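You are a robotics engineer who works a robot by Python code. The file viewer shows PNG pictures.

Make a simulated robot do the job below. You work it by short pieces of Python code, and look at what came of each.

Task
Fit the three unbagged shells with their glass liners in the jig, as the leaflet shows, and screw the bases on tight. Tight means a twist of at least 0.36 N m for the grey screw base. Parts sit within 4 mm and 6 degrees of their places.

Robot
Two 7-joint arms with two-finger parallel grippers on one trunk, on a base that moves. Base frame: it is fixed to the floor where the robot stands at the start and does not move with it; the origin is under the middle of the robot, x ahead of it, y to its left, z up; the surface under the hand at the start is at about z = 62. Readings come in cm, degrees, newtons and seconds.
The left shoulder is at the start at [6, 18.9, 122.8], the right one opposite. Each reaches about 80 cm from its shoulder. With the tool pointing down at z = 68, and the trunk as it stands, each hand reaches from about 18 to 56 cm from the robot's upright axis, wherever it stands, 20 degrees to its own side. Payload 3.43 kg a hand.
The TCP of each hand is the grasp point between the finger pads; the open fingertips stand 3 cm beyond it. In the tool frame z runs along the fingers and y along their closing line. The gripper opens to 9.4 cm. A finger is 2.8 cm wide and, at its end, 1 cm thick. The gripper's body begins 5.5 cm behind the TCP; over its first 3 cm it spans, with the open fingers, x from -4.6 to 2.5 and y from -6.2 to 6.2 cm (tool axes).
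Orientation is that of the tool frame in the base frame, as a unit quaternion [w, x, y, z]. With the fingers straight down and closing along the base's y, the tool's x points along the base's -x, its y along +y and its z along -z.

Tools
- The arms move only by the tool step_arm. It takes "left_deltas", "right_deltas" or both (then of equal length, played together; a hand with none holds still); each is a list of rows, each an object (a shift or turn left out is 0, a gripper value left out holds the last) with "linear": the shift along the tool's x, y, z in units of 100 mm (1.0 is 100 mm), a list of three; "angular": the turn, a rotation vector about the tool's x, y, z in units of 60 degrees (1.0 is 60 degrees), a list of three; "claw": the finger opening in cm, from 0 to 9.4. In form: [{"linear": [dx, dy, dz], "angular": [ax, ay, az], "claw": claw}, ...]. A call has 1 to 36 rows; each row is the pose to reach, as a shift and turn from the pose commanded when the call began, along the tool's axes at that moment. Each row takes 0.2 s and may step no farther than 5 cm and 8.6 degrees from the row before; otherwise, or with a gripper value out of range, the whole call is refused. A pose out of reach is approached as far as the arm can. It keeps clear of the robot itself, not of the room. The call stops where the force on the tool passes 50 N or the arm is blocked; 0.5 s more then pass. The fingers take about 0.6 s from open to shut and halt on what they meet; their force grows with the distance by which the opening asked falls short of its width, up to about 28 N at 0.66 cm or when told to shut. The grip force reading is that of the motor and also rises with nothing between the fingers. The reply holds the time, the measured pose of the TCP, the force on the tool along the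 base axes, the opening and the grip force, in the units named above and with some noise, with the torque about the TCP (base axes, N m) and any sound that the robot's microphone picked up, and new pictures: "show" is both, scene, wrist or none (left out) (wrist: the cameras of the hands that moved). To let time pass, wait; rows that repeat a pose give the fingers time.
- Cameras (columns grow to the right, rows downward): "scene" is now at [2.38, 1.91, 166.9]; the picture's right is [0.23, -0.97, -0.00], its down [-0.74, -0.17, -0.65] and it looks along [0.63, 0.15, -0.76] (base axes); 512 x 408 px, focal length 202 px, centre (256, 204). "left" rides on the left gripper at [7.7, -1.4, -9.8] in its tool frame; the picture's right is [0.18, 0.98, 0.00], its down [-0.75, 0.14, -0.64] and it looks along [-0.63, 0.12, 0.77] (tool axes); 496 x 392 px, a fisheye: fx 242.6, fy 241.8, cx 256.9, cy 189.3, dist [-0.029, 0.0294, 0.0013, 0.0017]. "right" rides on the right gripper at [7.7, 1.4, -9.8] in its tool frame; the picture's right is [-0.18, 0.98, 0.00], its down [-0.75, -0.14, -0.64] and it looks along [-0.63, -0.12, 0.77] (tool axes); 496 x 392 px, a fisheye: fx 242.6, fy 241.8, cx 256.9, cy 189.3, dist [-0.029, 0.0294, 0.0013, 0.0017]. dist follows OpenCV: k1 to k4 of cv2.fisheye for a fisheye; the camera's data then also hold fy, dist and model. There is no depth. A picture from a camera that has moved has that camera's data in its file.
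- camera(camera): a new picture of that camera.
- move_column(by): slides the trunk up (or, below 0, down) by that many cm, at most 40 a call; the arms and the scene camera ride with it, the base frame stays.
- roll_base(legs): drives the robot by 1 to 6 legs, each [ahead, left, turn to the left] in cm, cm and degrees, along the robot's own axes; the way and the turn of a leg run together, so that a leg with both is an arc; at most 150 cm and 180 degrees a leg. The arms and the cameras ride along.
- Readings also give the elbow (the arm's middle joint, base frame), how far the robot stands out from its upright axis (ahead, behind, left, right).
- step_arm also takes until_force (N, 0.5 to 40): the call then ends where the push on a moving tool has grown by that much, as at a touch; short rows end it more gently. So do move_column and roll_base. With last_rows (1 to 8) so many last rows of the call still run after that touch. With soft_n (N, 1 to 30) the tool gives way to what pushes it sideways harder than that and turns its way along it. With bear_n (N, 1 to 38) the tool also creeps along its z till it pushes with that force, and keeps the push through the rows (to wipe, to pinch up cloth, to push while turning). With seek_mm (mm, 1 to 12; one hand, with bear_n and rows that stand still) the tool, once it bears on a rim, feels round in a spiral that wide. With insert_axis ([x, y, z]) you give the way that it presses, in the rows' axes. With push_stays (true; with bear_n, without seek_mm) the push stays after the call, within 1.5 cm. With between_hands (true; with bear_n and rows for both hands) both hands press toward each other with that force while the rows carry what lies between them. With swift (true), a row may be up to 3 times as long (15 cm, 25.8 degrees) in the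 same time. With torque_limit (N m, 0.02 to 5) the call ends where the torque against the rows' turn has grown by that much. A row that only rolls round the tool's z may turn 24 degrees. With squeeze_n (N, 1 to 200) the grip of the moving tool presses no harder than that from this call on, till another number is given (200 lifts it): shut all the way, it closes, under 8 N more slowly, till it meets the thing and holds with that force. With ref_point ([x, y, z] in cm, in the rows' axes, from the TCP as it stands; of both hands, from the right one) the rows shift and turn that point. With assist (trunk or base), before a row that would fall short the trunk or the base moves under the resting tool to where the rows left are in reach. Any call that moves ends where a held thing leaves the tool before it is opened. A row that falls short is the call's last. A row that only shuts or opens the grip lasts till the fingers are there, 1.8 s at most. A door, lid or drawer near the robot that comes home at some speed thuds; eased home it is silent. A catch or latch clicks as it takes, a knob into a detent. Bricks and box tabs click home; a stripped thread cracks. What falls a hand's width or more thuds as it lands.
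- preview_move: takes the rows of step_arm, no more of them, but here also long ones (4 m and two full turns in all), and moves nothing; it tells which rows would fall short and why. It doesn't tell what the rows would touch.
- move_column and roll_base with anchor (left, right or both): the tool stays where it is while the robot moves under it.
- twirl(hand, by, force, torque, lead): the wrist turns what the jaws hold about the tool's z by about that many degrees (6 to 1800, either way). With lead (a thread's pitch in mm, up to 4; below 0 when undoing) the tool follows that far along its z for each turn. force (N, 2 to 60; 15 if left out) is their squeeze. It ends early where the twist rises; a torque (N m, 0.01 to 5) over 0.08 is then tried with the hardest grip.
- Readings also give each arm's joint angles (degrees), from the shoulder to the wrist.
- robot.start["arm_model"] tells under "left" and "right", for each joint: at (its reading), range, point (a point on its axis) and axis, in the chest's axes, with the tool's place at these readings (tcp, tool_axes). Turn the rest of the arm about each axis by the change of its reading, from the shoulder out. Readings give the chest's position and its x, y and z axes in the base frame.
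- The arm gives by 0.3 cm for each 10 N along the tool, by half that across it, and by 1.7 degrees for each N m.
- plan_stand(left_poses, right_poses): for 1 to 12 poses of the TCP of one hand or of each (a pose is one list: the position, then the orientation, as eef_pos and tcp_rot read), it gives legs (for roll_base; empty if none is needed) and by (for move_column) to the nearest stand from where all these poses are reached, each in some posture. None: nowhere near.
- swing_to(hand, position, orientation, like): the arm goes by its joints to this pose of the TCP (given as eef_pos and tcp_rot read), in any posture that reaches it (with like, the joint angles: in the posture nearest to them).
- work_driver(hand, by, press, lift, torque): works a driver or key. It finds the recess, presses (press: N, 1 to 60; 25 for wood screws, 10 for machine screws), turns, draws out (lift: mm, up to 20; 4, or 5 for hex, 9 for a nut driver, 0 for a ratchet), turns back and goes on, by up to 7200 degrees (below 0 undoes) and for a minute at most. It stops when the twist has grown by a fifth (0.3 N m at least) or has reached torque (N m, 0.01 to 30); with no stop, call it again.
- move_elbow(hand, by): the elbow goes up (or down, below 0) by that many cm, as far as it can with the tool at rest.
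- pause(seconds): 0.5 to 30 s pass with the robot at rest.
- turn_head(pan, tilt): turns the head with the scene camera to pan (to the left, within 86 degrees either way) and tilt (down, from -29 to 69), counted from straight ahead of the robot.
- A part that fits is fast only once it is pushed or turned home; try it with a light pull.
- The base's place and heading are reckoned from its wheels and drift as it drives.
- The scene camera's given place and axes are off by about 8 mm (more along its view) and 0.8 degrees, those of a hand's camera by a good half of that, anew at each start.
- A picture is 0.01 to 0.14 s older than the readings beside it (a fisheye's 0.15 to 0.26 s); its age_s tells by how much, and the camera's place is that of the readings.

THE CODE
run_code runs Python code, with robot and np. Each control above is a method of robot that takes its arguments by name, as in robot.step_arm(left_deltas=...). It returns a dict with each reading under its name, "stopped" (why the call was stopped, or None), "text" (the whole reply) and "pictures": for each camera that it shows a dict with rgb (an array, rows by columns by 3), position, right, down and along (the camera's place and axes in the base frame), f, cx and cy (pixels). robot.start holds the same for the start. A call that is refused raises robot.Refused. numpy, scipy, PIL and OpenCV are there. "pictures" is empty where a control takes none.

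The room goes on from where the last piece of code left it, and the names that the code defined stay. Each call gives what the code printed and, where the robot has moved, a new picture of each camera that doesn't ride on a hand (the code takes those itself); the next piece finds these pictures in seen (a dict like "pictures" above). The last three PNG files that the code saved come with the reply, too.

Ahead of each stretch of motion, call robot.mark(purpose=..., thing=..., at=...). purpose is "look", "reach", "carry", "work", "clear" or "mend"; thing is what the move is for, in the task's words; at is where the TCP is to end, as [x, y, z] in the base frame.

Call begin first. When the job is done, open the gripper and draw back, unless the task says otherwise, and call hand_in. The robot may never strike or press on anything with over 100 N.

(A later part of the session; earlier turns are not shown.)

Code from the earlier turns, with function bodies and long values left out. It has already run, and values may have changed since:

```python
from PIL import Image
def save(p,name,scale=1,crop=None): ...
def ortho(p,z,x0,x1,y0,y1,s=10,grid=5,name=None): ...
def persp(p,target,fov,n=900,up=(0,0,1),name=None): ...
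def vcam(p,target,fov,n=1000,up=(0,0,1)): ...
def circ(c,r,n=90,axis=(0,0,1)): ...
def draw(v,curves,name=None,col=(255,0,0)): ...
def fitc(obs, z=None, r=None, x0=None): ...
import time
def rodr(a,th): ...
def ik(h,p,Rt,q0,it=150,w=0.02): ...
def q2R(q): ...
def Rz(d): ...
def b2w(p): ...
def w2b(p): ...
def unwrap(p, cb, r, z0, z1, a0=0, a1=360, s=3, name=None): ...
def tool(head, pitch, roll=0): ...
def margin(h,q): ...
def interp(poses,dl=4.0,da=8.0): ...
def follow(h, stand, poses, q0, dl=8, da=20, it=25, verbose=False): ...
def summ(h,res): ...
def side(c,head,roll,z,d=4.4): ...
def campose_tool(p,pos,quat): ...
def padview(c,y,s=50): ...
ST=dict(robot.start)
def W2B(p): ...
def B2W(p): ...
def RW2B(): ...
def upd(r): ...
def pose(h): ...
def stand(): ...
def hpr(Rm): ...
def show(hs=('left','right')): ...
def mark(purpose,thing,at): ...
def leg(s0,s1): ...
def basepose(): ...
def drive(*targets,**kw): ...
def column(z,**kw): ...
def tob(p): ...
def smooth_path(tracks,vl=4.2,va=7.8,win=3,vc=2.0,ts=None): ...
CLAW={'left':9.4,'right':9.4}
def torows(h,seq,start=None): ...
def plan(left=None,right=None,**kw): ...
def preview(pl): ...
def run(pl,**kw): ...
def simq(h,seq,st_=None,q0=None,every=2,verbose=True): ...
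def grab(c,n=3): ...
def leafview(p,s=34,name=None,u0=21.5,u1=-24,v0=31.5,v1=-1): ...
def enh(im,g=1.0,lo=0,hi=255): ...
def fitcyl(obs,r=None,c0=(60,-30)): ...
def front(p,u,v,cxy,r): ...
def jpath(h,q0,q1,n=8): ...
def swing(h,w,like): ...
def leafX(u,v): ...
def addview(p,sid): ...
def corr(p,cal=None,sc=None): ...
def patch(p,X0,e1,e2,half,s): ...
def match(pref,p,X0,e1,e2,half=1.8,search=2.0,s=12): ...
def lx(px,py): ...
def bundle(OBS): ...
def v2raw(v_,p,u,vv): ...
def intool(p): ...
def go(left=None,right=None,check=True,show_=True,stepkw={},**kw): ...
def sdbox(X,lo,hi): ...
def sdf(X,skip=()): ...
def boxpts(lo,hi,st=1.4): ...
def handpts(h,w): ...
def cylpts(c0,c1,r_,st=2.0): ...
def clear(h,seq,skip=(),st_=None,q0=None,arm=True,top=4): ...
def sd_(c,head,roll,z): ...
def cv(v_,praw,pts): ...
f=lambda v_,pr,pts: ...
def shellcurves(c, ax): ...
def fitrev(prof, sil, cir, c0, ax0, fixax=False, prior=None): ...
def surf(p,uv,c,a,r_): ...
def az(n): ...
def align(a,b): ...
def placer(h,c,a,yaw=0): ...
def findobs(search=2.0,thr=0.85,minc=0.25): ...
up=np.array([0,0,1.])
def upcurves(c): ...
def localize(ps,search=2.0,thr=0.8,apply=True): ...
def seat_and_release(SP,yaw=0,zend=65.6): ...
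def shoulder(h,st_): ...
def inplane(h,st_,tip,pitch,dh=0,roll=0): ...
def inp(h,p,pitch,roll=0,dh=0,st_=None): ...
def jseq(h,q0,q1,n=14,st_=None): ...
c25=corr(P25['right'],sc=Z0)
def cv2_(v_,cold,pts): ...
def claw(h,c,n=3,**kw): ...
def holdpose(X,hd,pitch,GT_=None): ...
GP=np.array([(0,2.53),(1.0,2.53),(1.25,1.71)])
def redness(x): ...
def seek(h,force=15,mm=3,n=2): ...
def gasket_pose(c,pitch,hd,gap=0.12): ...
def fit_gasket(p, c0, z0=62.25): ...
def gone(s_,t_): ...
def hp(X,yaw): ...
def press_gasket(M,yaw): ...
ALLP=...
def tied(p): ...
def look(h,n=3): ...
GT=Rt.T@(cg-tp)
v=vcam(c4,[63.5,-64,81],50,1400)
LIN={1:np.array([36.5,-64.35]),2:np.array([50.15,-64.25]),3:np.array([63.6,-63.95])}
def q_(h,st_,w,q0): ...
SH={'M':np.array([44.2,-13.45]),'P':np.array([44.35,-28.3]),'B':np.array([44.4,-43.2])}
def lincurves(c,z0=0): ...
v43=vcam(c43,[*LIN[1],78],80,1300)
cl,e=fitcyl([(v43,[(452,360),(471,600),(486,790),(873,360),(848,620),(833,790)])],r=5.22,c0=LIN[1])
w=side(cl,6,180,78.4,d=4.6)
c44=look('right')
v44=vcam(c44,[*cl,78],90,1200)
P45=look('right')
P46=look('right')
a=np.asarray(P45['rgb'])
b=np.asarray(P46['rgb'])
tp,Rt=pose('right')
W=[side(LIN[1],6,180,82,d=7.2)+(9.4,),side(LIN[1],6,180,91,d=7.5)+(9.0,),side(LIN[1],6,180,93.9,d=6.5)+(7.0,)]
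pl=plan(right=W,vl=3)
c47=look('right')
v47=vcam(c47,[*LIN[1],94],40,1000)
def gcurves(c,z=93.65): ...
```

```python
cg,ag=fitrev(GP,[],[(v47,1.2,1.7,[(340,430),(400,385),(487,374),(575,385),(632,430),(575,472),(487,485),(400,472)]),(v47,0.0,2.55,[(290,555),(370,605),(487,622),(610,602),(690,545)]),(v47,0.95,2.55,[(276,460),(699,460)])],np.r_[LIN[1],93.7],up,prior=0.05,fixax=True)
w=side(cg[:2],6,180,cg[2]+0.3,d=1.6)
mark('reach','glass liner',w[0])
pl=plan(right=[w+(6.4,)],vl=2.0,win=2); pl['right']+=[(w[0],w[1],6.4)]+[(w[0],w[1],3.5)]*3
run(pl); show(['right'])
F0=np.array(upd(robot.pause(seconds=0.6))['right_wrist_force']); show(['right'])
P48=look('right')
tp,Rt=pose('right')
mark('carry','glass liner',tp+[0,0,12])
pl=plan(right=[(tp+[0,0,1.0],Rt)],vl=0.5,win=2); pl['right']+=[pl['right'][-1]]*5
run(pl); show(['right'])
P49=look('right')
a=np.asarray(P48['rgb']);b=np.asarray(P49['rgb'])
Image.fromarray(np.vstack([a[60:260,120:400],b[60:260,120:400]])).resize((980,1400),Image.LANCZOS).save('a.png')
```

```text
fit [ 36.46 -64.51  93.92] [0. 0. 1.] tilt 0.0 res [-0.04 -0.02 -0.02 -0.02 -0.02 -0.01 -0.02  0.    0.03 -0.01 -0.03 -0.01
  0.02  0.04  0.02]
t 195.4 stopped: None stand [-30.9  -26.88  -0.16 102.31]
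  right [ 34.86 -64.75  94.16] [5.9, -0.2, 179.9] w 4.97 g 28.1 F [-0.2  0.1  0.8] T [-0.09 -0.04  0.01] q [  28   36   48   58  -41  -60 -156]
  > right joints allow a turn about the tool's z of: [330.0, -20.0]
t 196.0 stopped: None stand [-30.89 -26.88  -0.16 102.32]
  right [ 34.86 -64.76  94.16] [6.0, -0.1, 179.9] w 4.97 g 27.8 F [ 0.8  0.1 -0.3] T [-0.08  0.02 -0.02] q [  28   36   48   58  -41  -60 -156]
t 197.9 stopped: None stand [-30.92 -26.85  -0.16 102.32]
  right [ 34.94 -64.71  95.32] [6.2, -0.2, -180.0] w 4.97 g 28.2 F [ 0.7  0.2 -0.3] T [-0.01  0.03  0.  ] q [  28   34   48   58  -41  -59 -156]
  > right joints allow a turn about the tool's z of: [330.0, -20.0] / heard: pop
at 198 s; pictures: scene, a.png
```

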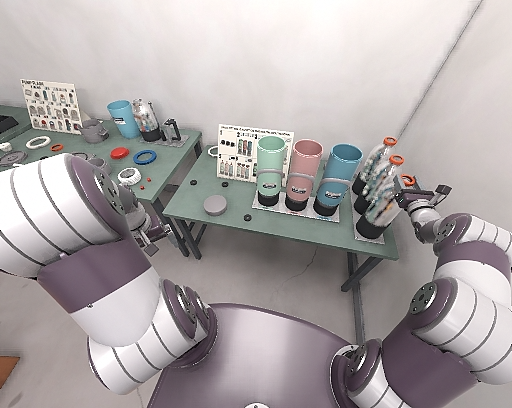

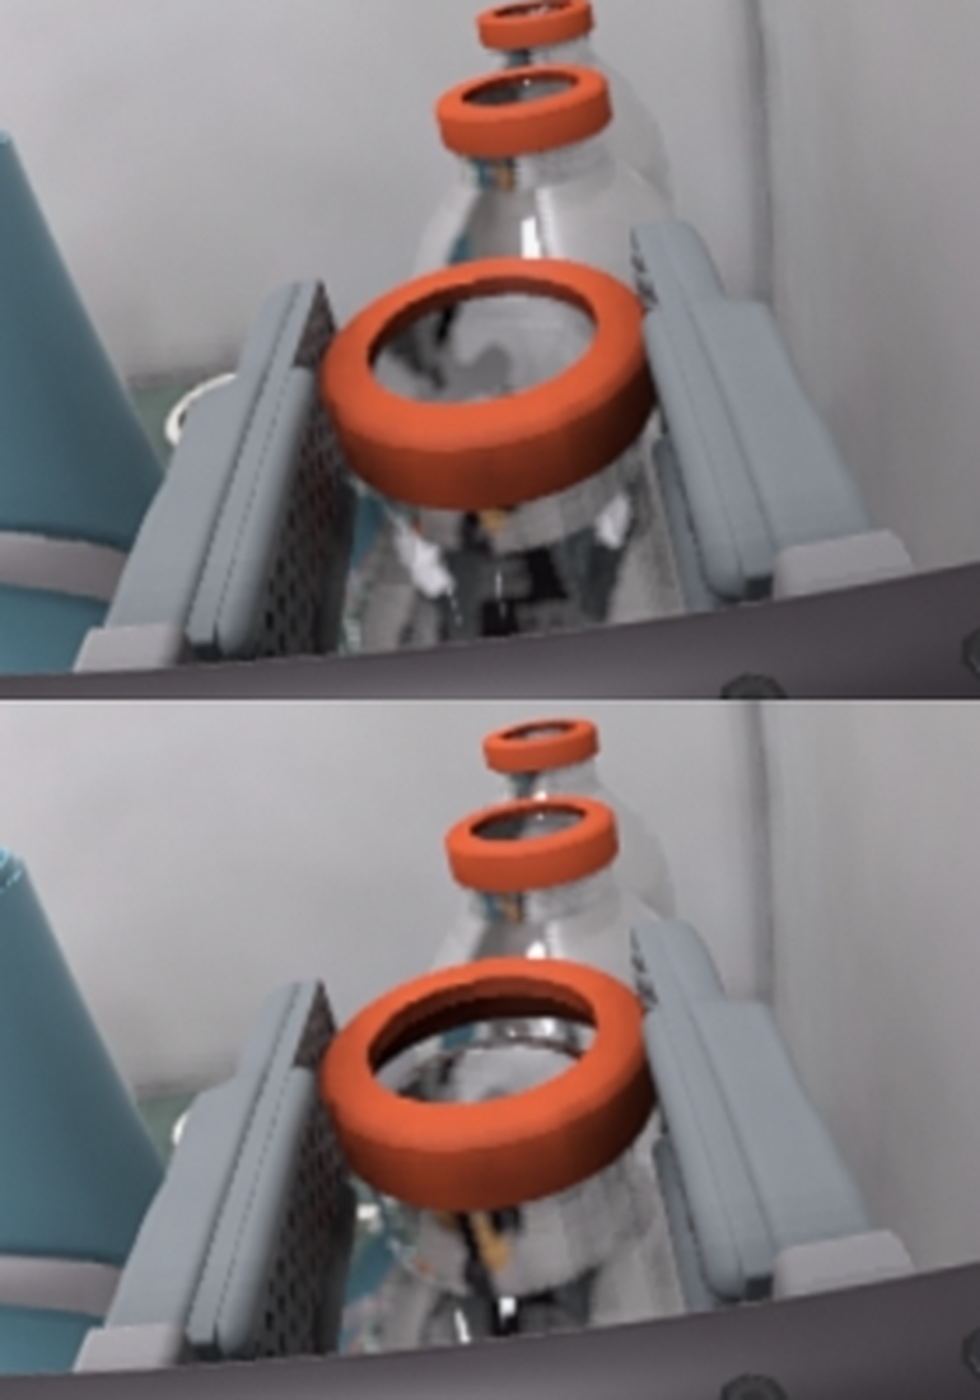

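```python
import inspect
show()
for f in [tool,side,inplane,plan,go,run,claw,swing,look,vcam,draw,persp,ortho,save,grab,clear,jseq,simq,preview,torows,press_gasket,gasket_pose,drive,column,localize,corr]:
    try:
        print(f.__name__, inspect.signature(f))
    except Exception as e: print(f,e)
a=look('right'); save(a['rgb'],'r.png') if False else None
from PIL import Image
Image.fromarray(a['rgb']).resize((992,784),Image.LANCZOS).save('r.png')
s_=grab('scene',1) 
Image.fromarray(np.clip(s_['rgb'],0,255).astype('uint8')).resize((1024,816),Image.LANCZOS).save('s.png')
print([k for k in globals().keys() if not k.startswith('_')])
```

```text
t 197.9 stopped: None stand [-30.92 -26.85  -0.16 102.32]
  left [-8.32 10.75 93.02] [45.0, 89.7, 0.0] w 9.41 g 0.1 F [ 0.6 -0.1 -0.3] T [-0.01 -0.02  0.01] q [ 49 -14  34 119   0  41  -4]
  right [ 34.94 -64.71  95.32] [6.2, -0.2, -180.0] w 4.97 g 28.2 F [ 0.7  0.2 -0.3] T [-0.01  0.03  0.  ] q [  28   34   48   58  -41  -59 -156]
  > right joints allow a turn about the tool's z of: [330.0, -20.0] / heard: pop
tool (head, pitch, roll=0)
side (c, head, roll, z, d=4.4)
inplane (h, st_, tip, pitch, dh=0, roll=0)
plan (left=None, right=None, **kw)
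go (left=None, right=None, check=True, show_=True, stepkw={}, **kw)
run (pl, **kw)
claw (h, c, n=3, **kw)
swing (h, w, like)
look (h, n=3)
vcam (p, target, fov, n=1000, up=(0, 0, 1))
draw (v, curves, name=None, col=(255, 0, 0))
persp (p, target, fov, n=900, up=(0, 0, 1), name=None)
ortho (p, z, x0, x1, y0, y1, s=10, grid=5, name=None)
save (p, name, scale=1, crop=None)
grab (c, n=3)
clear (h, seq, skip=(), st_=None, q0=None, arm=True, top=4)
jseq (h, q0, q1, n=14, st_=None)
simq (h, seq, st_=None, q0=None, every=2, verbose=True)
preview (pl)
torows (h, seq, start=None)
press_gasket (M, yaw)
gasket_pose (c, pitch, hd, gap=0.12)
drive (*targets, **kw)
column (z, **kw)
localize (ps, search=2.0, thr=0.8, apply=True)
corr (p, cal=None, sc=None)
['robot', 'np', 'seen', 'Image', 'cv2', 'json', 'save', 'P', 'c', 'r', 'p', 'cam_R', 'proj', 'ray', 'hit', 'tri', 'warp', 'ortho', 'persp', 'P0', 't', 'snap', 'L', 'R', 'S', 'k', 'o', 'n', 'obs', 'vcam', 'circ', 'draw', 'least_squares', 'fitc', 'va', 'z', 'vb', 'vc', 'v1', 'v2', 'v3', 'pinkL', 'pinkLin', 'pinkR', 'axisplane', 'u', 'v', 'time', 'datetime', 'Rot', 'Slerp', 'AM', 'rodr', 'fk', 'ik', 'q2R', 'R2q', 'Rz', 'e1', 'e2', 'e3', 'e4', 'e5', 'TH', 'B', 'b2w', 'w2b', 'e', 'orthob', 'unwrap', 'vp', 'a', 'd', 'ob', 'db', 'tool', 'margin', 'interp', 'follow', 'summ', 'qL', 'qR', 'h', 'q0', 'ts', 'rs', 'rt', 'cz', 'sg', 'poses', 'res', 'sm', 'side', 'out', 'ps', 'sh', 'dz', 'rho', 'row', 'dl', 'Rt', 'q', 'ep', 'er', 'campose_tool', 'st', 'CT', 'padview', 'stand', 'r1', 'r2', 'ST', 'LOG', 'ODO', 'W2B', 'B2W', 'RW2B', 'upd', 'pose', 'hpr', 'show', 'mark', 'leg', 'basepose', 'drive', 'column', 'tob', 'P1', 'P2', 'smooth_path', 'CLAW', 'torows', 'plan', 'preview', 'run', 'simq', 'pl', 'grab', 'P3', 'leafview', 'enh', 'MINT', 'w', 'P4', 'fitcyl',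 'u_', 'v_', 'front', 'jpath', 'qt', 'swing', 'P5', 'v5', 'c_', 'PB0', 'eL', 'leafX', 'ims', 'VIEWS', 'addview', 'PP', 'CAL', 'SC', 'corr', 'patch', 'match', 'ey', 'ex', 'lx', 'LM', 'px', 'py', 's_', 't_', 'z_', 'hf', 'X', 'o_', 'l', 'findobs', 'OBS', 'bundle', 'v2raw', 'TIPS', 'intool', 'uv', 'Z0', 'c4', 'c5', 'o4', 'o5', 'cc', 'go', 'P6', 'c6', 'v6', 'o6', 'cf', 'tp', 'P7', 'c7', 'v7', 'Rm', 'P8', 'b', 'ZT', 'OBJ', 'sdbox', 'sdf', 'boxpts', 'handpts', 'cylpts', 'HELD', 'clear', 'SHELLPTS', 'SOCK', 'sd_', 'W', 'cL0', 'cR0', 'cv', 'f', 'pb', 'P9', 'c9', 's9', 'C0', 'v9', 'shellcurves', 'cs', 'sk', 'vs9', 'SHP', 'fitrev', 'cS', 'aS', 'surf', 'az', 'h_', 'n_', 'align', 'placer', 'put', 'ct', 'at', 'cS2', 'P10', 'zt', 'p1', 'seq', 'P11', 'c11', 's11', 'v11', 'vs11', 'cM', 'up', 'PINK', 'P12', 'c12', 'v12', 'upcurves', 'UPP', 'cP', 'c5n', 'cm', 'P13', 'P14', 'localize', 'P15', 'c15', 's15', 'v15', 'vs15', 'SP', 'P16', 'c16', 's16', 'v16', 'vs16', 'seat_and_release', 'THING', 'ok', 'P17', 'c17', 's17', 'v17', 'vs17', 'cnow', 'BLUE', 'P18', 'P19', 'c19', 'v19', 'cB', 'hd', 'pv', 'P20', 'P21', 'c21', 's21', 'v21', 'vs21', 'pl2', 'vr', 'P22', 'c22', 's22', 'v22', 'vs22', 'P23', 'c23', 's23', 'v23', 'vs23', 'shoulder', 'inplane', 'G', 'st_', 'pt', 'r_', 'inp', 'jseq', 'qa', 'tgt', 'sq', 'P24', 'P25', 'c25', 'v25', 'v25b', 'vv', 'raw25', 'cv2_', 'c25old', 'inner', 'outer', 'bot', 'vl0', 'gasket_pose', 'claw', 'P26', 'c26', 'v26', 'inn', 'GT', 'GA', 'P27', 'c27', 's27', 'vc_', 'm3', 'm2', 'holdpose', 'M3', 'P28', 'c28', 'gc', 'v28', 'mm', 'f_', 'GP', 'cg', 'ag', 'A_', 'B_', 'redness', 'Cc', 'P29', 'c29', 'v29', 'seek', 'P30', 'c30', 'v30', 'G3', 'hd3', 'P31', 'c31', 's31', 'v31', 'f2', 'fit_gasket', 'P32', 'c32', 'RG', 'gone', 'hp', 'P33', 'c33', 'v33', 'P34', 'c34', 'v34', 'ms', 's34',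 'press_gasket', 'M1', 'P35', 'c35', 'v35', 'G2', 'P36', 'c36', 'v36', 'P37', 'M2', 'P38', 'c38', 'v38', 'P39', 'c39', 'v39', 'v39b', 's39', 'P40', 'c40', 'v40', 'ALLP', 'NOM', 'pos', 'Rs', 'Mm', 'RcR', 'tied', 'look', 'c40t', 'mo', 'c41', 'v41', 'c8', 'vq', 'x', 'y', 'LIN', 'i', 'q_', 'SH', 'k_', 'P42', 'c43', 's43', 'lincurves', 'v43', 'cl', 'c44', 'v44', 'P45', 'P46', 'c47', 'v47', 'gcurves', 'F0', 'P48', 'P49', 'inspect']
at 198 s; pictures: r.png, s.png
```

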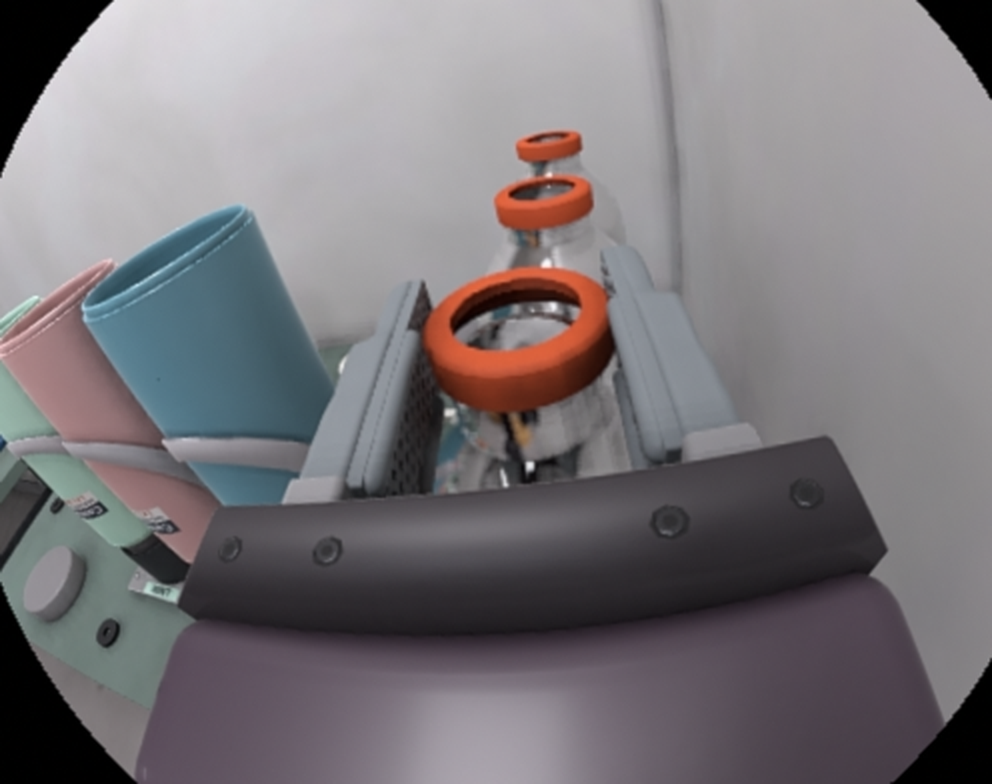

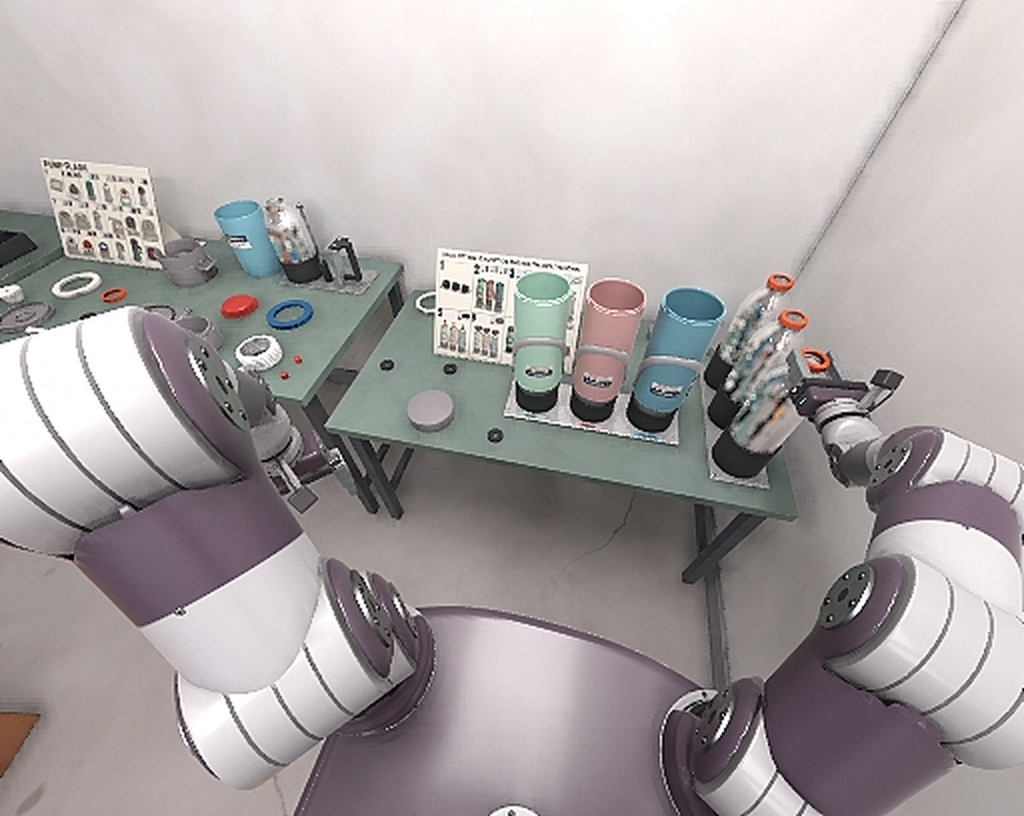

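```python
print([(i,np.round(p_['position'],0).tolist()) for i,p_ in enumerate(ALLP)] if isinstance(ALLP,list) else list(ALLP.keys()))
cn=look('right')
def gcirc(c,zb=93.75,zt=94.95): return [circ([*c,zb],2.55),circ([*c,zt],2.55)]
v=vcam(cn,[50.15,-64.25,92.5],26,900); draw(v,[], 'a.png')
v=vcam(c47,[36.5,-64.5,92.5],45,900); draw(v,[], 'b.png')
print(c25['position'])
v=vcam(c25,[36.5,-64.5,91],45,900); draw(v,[], 'c.png')
```

```text
Traceback (most recent call last):
  File "code97", line 1, in <module>
    print([(i,np.round(p_['position'],0).tolist()) for i,p_ in enumerate(ALLP)] if isinstance(ALLP,list) else list(ALLP.keys()))
                       ~~^^^^^^^^^^^^
KeyError: 'position'
at 198 s; pictures: none, as the robot has not moved
```

```python
for k_ in list(globals().keys()):
    o_=globals()[k_]
    if isinstance(o_,dict) and 'position' in o_ and 'rgb' in o_ and k_[0] in 'cs' and k_[1:2].isdigit():
        dd=np.array([36.5,-64.5,92.5])-o_['position']
        print(k_,np.round(o_['position'],0),round(np.linalg.norm(dd)),round(np.degrees(np.arccos(dd@np.array(o_['along'])/np.linalg.norm(dd)))),end=' | ')
cn=look('right')
v=vcam(cn,[50.15,-64.25,92.5],26,900); draw(v,[], 'a.png')
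v=vcam(c47,[36.5,-64.5,92.5],45,900); draw(v,[], 'b.png')
v=vcam(c25,[36.5,-64.5,91],45,900); draw(v,[], 'c.png')
```

```text
c4 [ 41. -15.  86.] 50 73 | c5 [ 41. -20.  84.] 46 65 | c6 [ 49. -23.  84.] 44 73 | c7 [ 51. -23.  84.] 45 75 | c9 [ 32. -19.  86.] 46 113 | s9 [-14.  15. 138.] 105 59 | c11 [ 27. -24.  79.] 44 117 | s11 [-14.  15. 138.] 105 59 | c12 [26. 14. 84.] 80 120 | c5n [ 41. -20.  83.] 46 65 | c15 [ 29. -19. 115.] 51 94 | s15 [-14.   1. 139.] 95 53 | c16 [ 32. -35.  85.] 31 115 | s16 [-14.   1. 139.] 95 53 | c17 [ 27. -39.  80.] 29 122 | s17 [-14.   1. 139.] 95 53 | c19 [54. 13. 84.] 80 130 | c21 [ 26. -27. 115.] 45 90 | s21 [-15. -14. 139.] 86 46 | c22 [ 32. -51.  85.] 16 121 | s22 [-15. -14. 139.] 86 46 | c23 [ 27. -53.  81.] 19 114 | s23 [-15. -14. 139.] 86 46 | c25 [34.  5. 79.] 71 92 | c25old [34.  5. 79.] 71 92 | c26 [35.  5. 72.] 72 95 | c27 [ 45. -53. 111.] 23 83 | s27 [ -1. -36. 162.] 83 31 | c28 [ 53. -62. 107.] 22 106 | c29 [ 53. -61. 104.] 20 111 | c30 [ 53. -61. 103.] 20 113 | c31 [ 23. -40.  81.] 30 106 | s31 [ -1. -36. 162.] 84 31 | c32 [ 23. -40.  76.] 32 112 | c33 [ 27. -57. 111.] 22 11 | c34 [ 30. -62. 111.] 20 13 | s34 [ -1. -36. 162.] 84 31 | c35 [ 31. -62. 107.] 16 9 | c36 [ 23. -27.  79.] 42 88 | c38 [ 43. -62. 111.] 19 57 | c39 [ 43. -62. 107.] 16 63 | s39 [ -1. -36. 162.] 84 31 | c40 [ 40. -62. 106.] 15 65 | c40t [ 40. -62. 106.] 15 66 | c41 [ 40. -62. 104.] 12 68 | c8 [ 51. -23.  86.] 44 77 | c43 [ 16. -68.  86.] 22 57 | s43 [-28. -25. 146.] 93 36 | c44 [ 23. -67.  86.] 16 64 | c47 [ 22. -67. 101.] 18 9 |
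at 198 s; pictures: a.png, b.png, c.png
```

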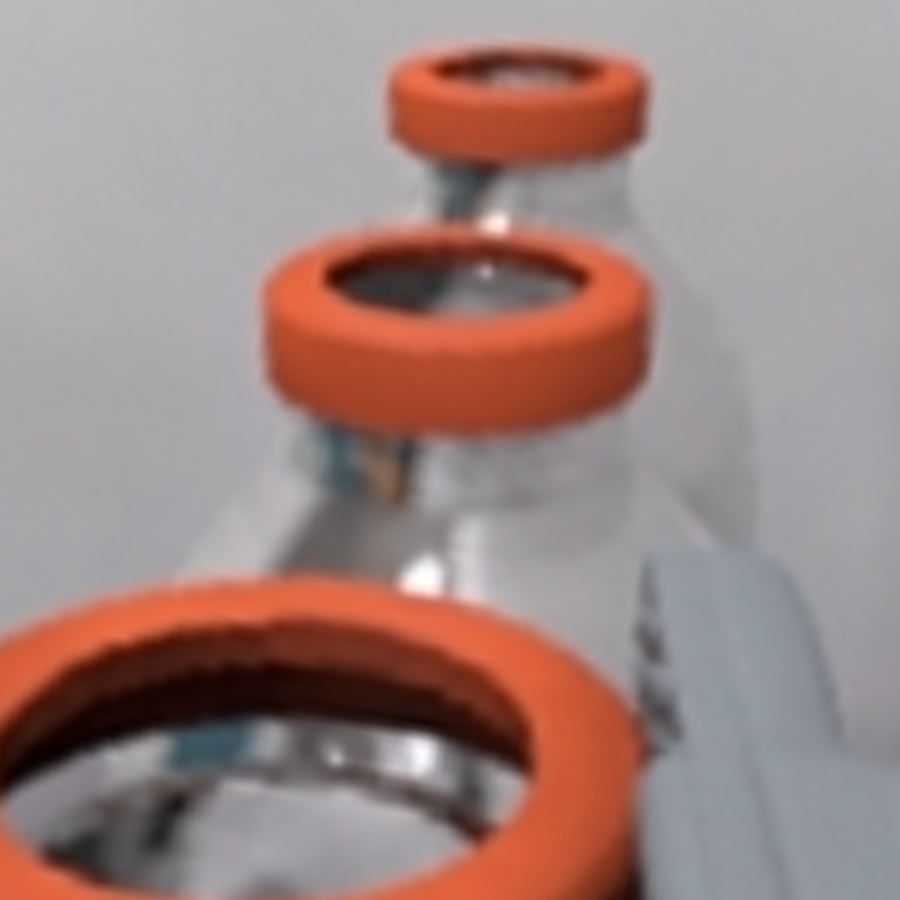

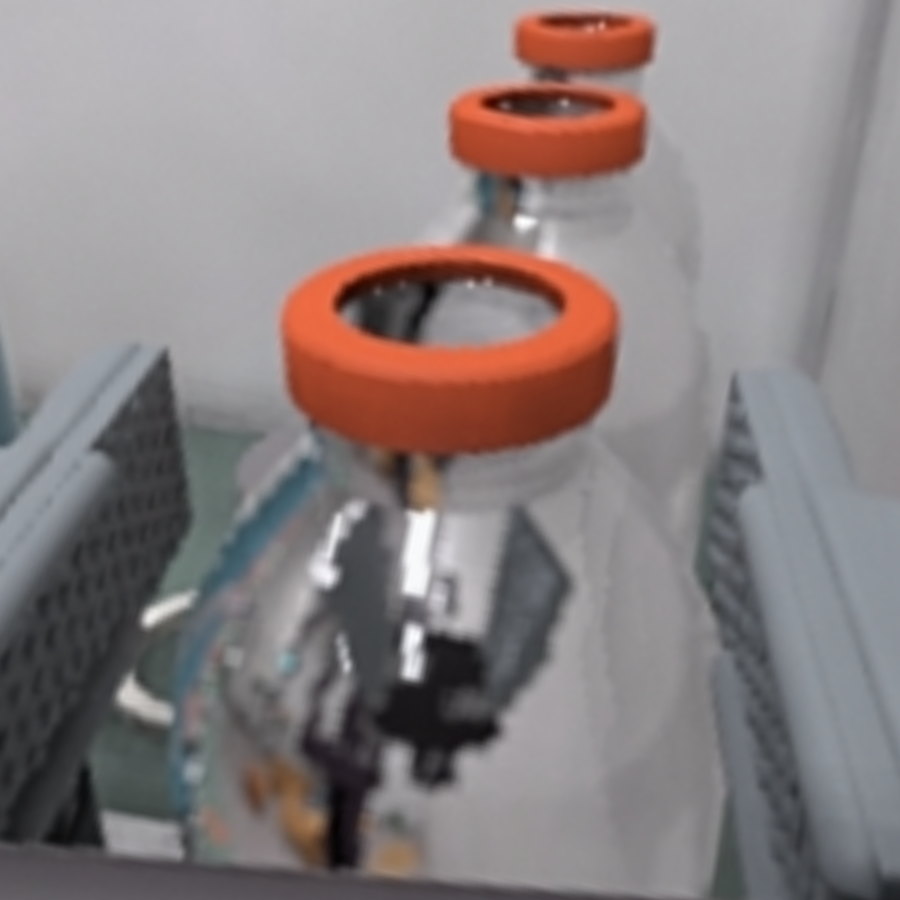

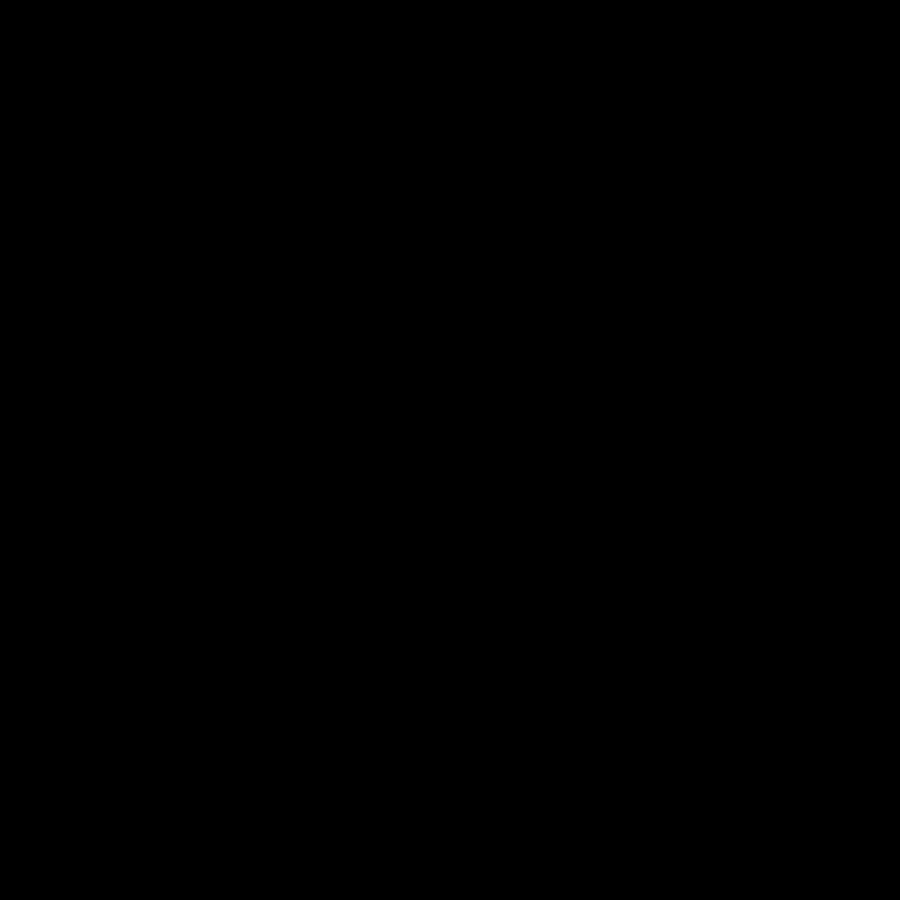

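```python
v=vcam(cn,[50.15,-64.25,93.5],18,900)
f=fit_gasket if False else None
print(GP,GT)
cc2=np.array([50.15,-64.25])
draw(v,[circ([*cc2,93.75],2.55),circ([*cc2,94.8],2.55),circ([*cc2,92.7],2.08)],'a.png')
v=vcam(c47,[36.5,-64.5,93.2],28,900); cc1=np.array([36.45,-64.58])
draw(v,[circ([*cc1,93.75],2.55),circ([*cc1,94.8],2.55),circ([*cc1,92.7],2.08)],'b.png')
```

```text
[[0.   2.53]
 [1.   2.53]
 [1.25 1.71]] [-0.20977805  0.09451345  3.14079294]
at 198 s; pictures: a.png, b.png
```

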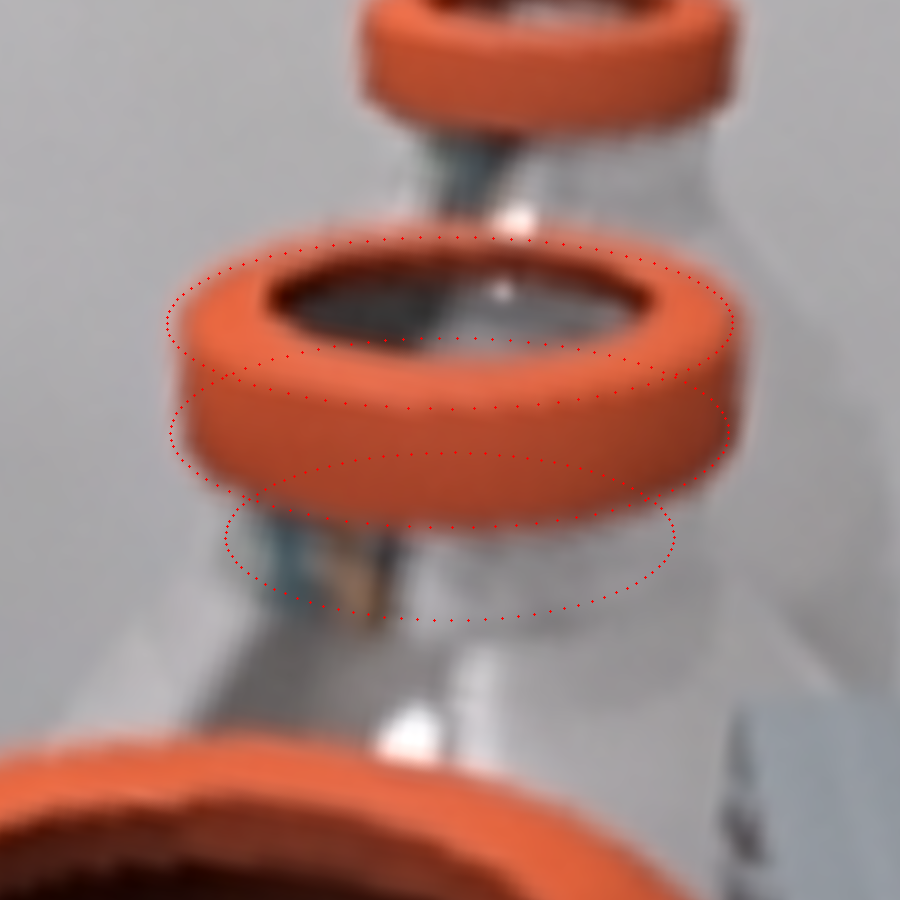

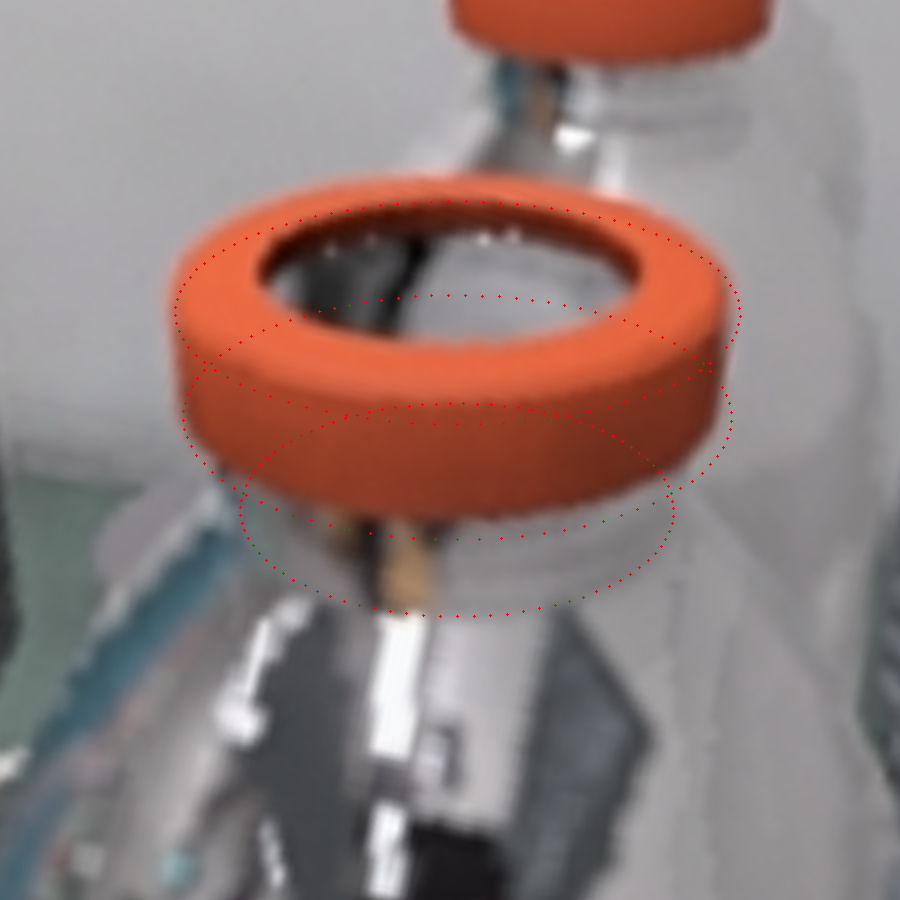

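```python
def totool(c):
    tp,Rt=c['tcp']; q=dict(c); q['position']=Rt.T@(np.array(c['position'])-tp)
    for k_ in('right','down','along'): q[k_]=Rt.T@np.array(c[k_])
    return q
cl_=look('left'); tl=totool(cl_); t47=totool(c47)
im=np.hstack([padview(tl,4.7,70),padview(tl,-4.7,70)])
Image.fromarray(im).save('a.png')
im=np.hstack([padview(t47,3.5,70),padview(t47,-3.5,70)])
Image.fromarray(im).save('b.png')
v=vcam(tl,[0,0,0],70,1000,up=(0,0,1)); draw(v,[],'c.png')
print(tl['position'],t47['position'])
```

```text
[ 8.05649144 -1.17413849 -9.63250038] [ 7.26766606  1.38823475 -9.31916764]
at 198 s; pictures: a.png, b.png, c.png
```

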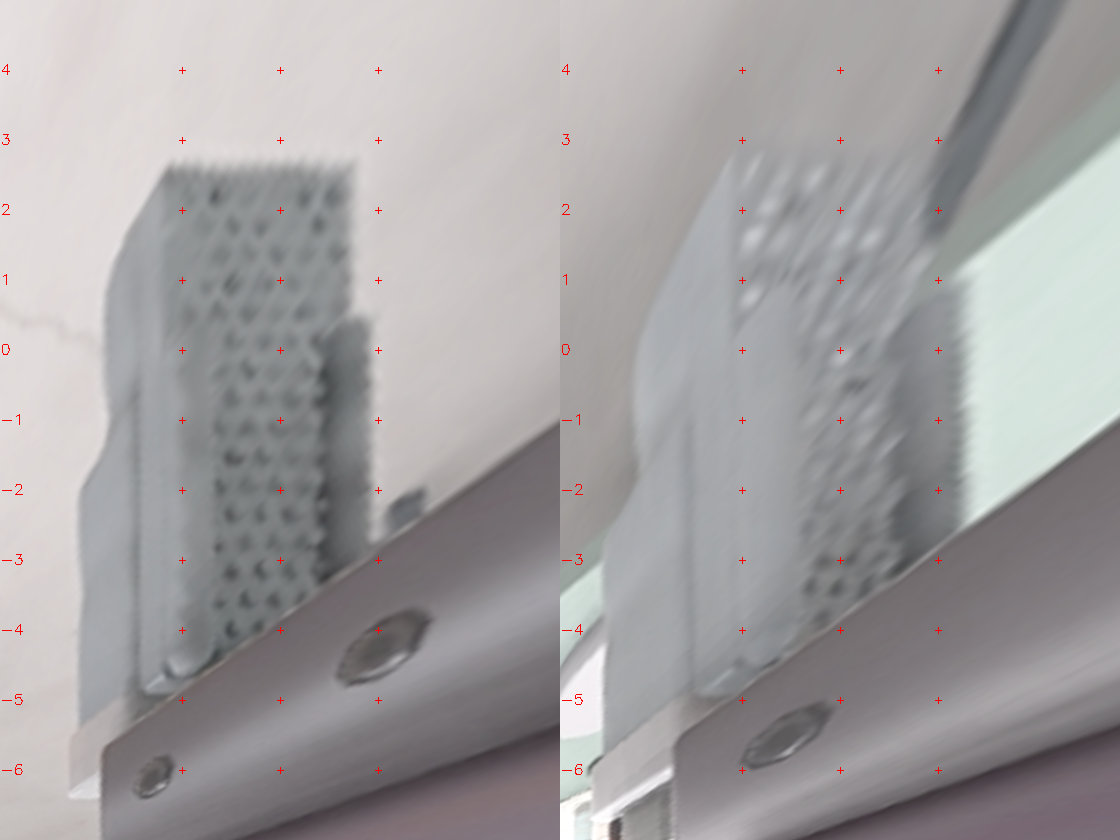

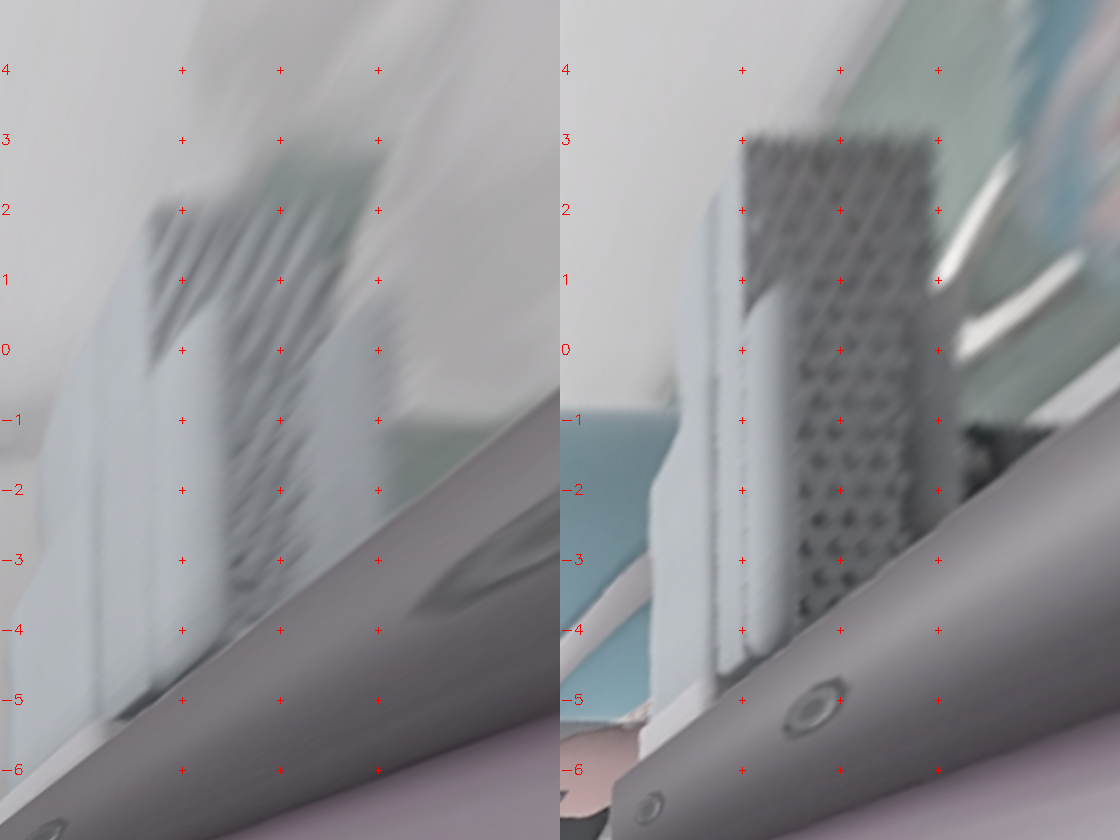

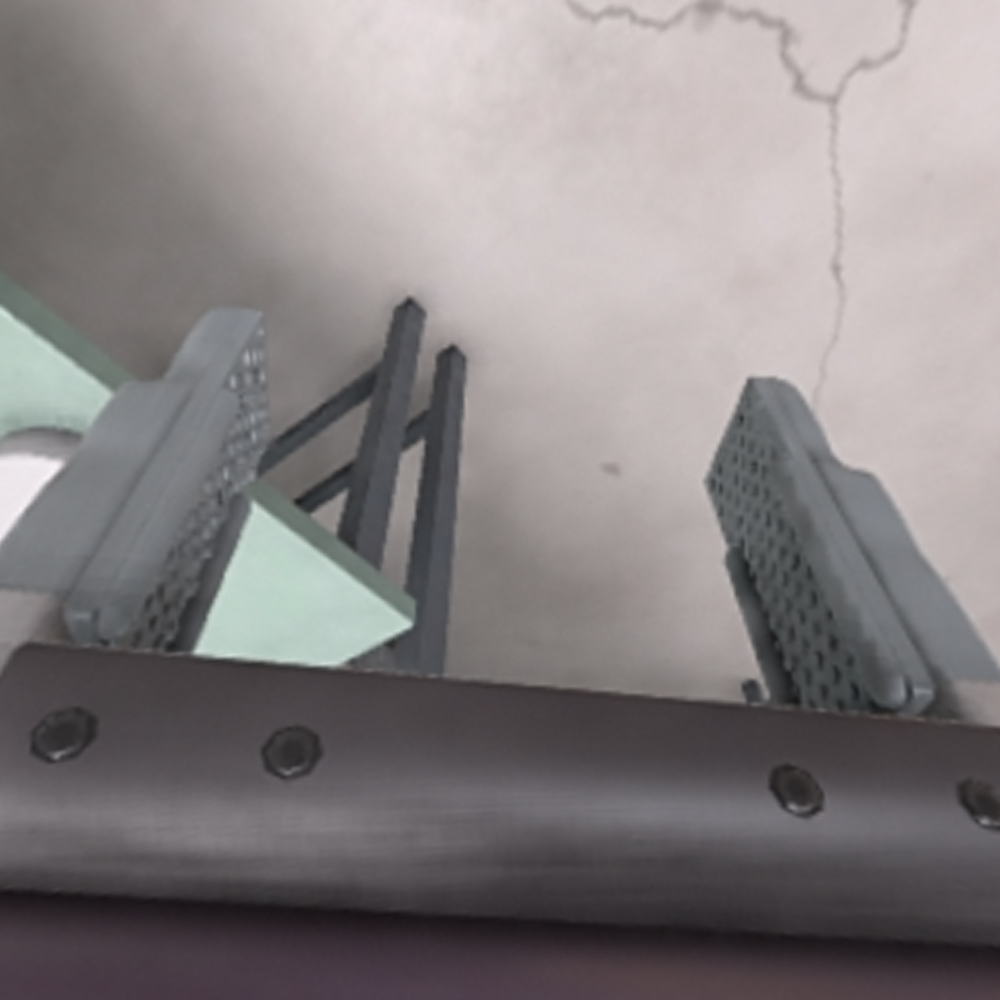

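```python
def Rx(a): return rodr([1,0,0],np.radians(a))
def flip_path(Cs,psi0,Ce,psi1,dl,L=30.4,n=12,rollR=218):
    Rs_,Ls_=[],[]
    for u in np.linspace(0,1,n+1):
        A=Rz(psi0+(psi1-psi0)*u)@Rx(180*u); C=np.array(Cs)*(1-u)+np.array(Ce)*u
        Rs_.append((C+A@[-1.9,0,L/2],A@tool(0,0,rollR)))
        Ls_.append((C+A@(Rz(dl)@[-2.0,0,-L/2]),A@tool(dl,0,0)))
    return Rs_,Ls_
ST0=(0,0,0,0)
qR0=np.array(ST['right_joint angles'])+[0,0,0,0,0,0,38]; qL0=np.array([10,50,50,60,0,-70,0.])
def evalflip(*a,verbose=False,**k):
    Rs_,Ls_=flip_path(*a,**k); out=[]
    for h,seq,q0 in (('right',Rs_,qR0),('left',Ls_,qL0)):
        q=ik(h,seq[0][0],seq[0][1],q0,it=60)[0]
        res=simq(h,seq,ST0,q,verbose=verbose,every=2)
        Q=np.array([r_[0] for r_ in res])
        out+= [round(max(r_[1]+r_[2] for r_ in res),1),round(min(margin(h,q_) for q_ in Q)),round(np.abs(Q[:,5]).min()),round(np.abs(np.diff(Q,axis=0)).max())]
    return out
for Cs,p0,Ce,p1,dl in [((62,0,-24),0,(62,0,-24),0,0),((62,0,-24),0,(62,0,-24),-20,0),((62,-5,-24),0,(62,0,-24),-15,15),((62,-5,-24),-5,(60,0,-24),-10,25),((60,-8,-24),-10,(60,5,-24),-10,20),((60,-8,-24),-10,(60,5,-24),-20,10)]:
    print(Cs,p0,Ce,p1,dl,evalflip(Cs,p0,Ce,p1,dl))
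evalflip((60,-8,-24),-10,(60,5,-24),-10,20,verbose=True)
```

```text
(62, 0, -24) 0 (62, 0, -24) 0 0 [np.float64(0.0), 18, 70, 18, np.float64(16.8), 0, 74, 21]
(62, 0, -24) 0 (62, 0, -24) -20 0 [np.float64(0.0), 18, 70, 24, np.float64(7.1), 0, 69, 16]
(62, -5, -24) 0 (62, 0, -24) -15 15 [np.float64(0.0), 22, 71, 17, np.float64(1.4), 0, 69, 14]
(62, -5, -24) -5 (60, 0, -24) -10 25 [np.float64(0.0), 19, 72, 18, np.float64(231.7), 0, 2, 104]
(60, -8, -24) -10 (60, 5, -24) -10 20 [np.float64(0.0), 20, 72, 18, np.float64(0.0), 1, 69, 15]
(60, -8, -24) -10 (60, 5, -24) -20 10 [np.float64(1.2), 12, 73, 37, np.float64(0.0), 1, 72, 15]
0 [58. -8. -9.] [ -25   31   39   94   36  -76 -152] 0.0 elb [28. -9. 16.] wr [38. -4. -9.]
2 [ 57. -13. -11.] [ -17   30   44   97   27  -81 -117] 0.0 elb [ 29. -12.  15.] wr [ 37.  -9. -11.]
4 [ 56. -16. -16.] [-12  36  50  90  22 -87 -83] 0.0 elb [ 31. -14.  10.] wr [ 36. -13. -16.]
6 [ 55. -16. -24.] [-12  50  54  76  22 -90 -52] 0.0 elb [ 32. -13.   3.] wr [ 35. -13. -24.]
8 [ 56. -12. -32.] [-19  67  53  57  29 -87 -23] 0.0 elb [ 31. -10.  -5.] wr [ 36.  -8. -32.]
10 [ 57.  -4. -37.] [-31  87  42  38  41 -80  -1] 0.0 elb [ 28.  -6. -12.] wr [ 37.  -1. -37.]
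12 [ 58.   5. -39.] [-41 111  14  25  55 -72  14] 0.0 elb [ 25.  -2. -18.] wr [ 38.   9. -39.]
0 [ 58.  -8. -39.] [-44 125  -6  23  60 -69 -32] 0.0 elb [ 24.   1. -20.] wr [ 38. -12. -39.]
2 [ 59.   1. -38.] [-31 110  11  38  38 -84 -41] 0.0 elb [ 29.   5. -17.] wr [ 39.  -1. -41.]
4 [ 60.   9. -32.] [-16  96  23  51  15 -97 -61] 0.0 elb [ 33.  11. -12.] wr [ 41.   9. -38.]
6 [ 61.  14. -25.] [  -3   77   33   62   -7 -103  -89] 0.0 elb [35. 17. -5.] wr [ 42.  17. -32.]
8 [ 60.  14. -17.] [   3   56   43   71  -23  -98 -118] 0.0 elb [34. 21.  3.] wr [ 42.  21. -23.]
10 [ 60.  11. -11.] [   3   37   49   80  -30  -87 -144] 0.0 elb [31. 20. 11.] wr [ 42.  21. -15.]
12 [58.  6. -9.] [  -4   23   52   85  -27  -72 -171] 0.0 elb [28. 17. 15.] wr [41. 16. -9.]
at 198 s; pictures: none, as the robot has not moved
```

```python
import itertools
res_=[]
t0=time.time()
for zc,x0,y0,y1,p0,p1,dl in itertools.product([-14,-19],[58,64],[-5],[0,6],[-10],[-10,-25],[10,25]):
    e_=evalflip((x0,y0,zc),p0,(x0,y1,zc),p1,dl,n=8)
    res_.append(((zc,x0,y0,y1,p0,p1,dl),[float(x) for x in e_]))
    if time.time()-t0>50: break
for r_ in sorted(res_,key=lambda r_:-min(r_[1][1],r_[1][5])+5*(r_[1][0]+r_[1][4]))[:14]: print(r_)
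print(time.time()-t0)
```

```text
((-14, 58, -5, 0, -10, -25, 25), [0.0, 12.0, 70.0, 28.0, 0.0, 12.0, 65.0, 21.0])
((-14, 58, -5, 6, -10, -25, 10), [0.0, 12.0, 70.0, 28.0, 0.0, 13.0, 63.0, 21.0])
((-19, 64, -5, 0, -10, -25, 25), [0.0, 12.0, 67.0, 27.0, 0.0, 20.0, 67.0, 20.0])
((-14, 58, -5, 6, -10, -25, 25), [0.0, 12.0, 70.0, 28.0, 0.0, 11.0, 69.0, 23.0])
((-19, 58, -5, 0, -10, -25, 25), [0.0, 16.0, 74.0, 27.0, 0.0, 10.0, 70.0, 21.0])
((-19, 58, -5, 6, -10, -25, 25), [0.0, 16.0, 74.0, 27.0, 0.0, 10.0, 73.0, 23.0])
((-19, 64, -5, 6, -10, -10, 25), [0.0, 12.0, 67.0, 28.0, 0.0, 10.0, 66.0, 20.0])
((-14, 58, -5, 6, -10, -10, 25), [0.0, 12.0, 70.0, 28.0, 0.0, 9.0, 63.0, 22.0])
((-14, 58, -5, 0, -10, -25, 10), [0.0, 12.0, 70.0, 28.0, 0.0, 8.0, 59.0, 22.0])
((-14, 64, -5, 0, -10, -10, 25), [0.0, 8.0, 63.0, 29.0, 0.0, 11.0, 57.0, 20.0])
((-14, 64, -5, 0, -10, -25, 10), [0.0, 8.0, 63.0, 28.0, 0.0, 13.0, 55.0, 22.0])
((-14, 64, -5, 0, -10, -25, 25), [0.0, 8.0, 63.0, 28.0, 0.0, 21.0, 63.0, 20.0])
((-14, 64, -5, 6, -10, -10, 25), [0.0, 8.0, 63.0, 28.0, 0.0, 16.0, 60.0, 19.0])
((-14, 64, -5, 6, -10, -25, 10), [0.0, 8.0, 63.0, 29.0, 0.0, 18.0, 58.0, 21.0])
25.014846563339233
at 198 s; pictures: none, as the robot has not moved
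```

```python
def rel(h,ds,**kw):
    """rows as bench-frame shifts from the commanded pose (no pose noise); each d=(dx,dy,dz[,claw])"""
    Rt=pose(h)[1]; rows=[]
    for d_ in ds:
        row={'linear':[float(x) for x in Rt.T@np.array(d_[:3],float)/10]}
        if len(d_)>3: row['claw']=float(d_[3]); CLAW[h]=d_[3]
        rows.append(row)
    r=upd(robot.step_arm(**{h+'_deltas':rows},**kw)); show([h]); return r
mark('mend','orange gasket',[34.86,-64.75,94.1])
r=rel('right',[(0,0,-z_) for z_ in (0.4,0.7,0.95,1.15,1.3,1.45)],until_force=7)
c50=look('right'); v=vcam(c50,[36.5,-64.6,94],45,900); draw(v,[],'a.png')
```

```text
t 199.3 stopped: stopped in row 4 (right hand): the force on the tool changed by as much as was asked; the commanded pose now lies on the row's line, as far along as the tool got stand [-30.94 -26.85  -0.17 102.31]
  right [ 35.03 -64.6   94.85] [6.3, -0.4, -179.8] w 4.97 g 28.2 F [0.2 0.5 0.9] T [ 0.04 -0.02  0.  ] q [  28   35   48   58  -41  -59 -156]
  > right joints allow a turn about the tool's z of: [330.0, -20.0] / stopped in row 4 (right hand): the force on the tool changed by as much as was asked; the commanded pose now lies on the row's line, as far along as the tool got
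at 199 s; pictures: scene, a.png
```

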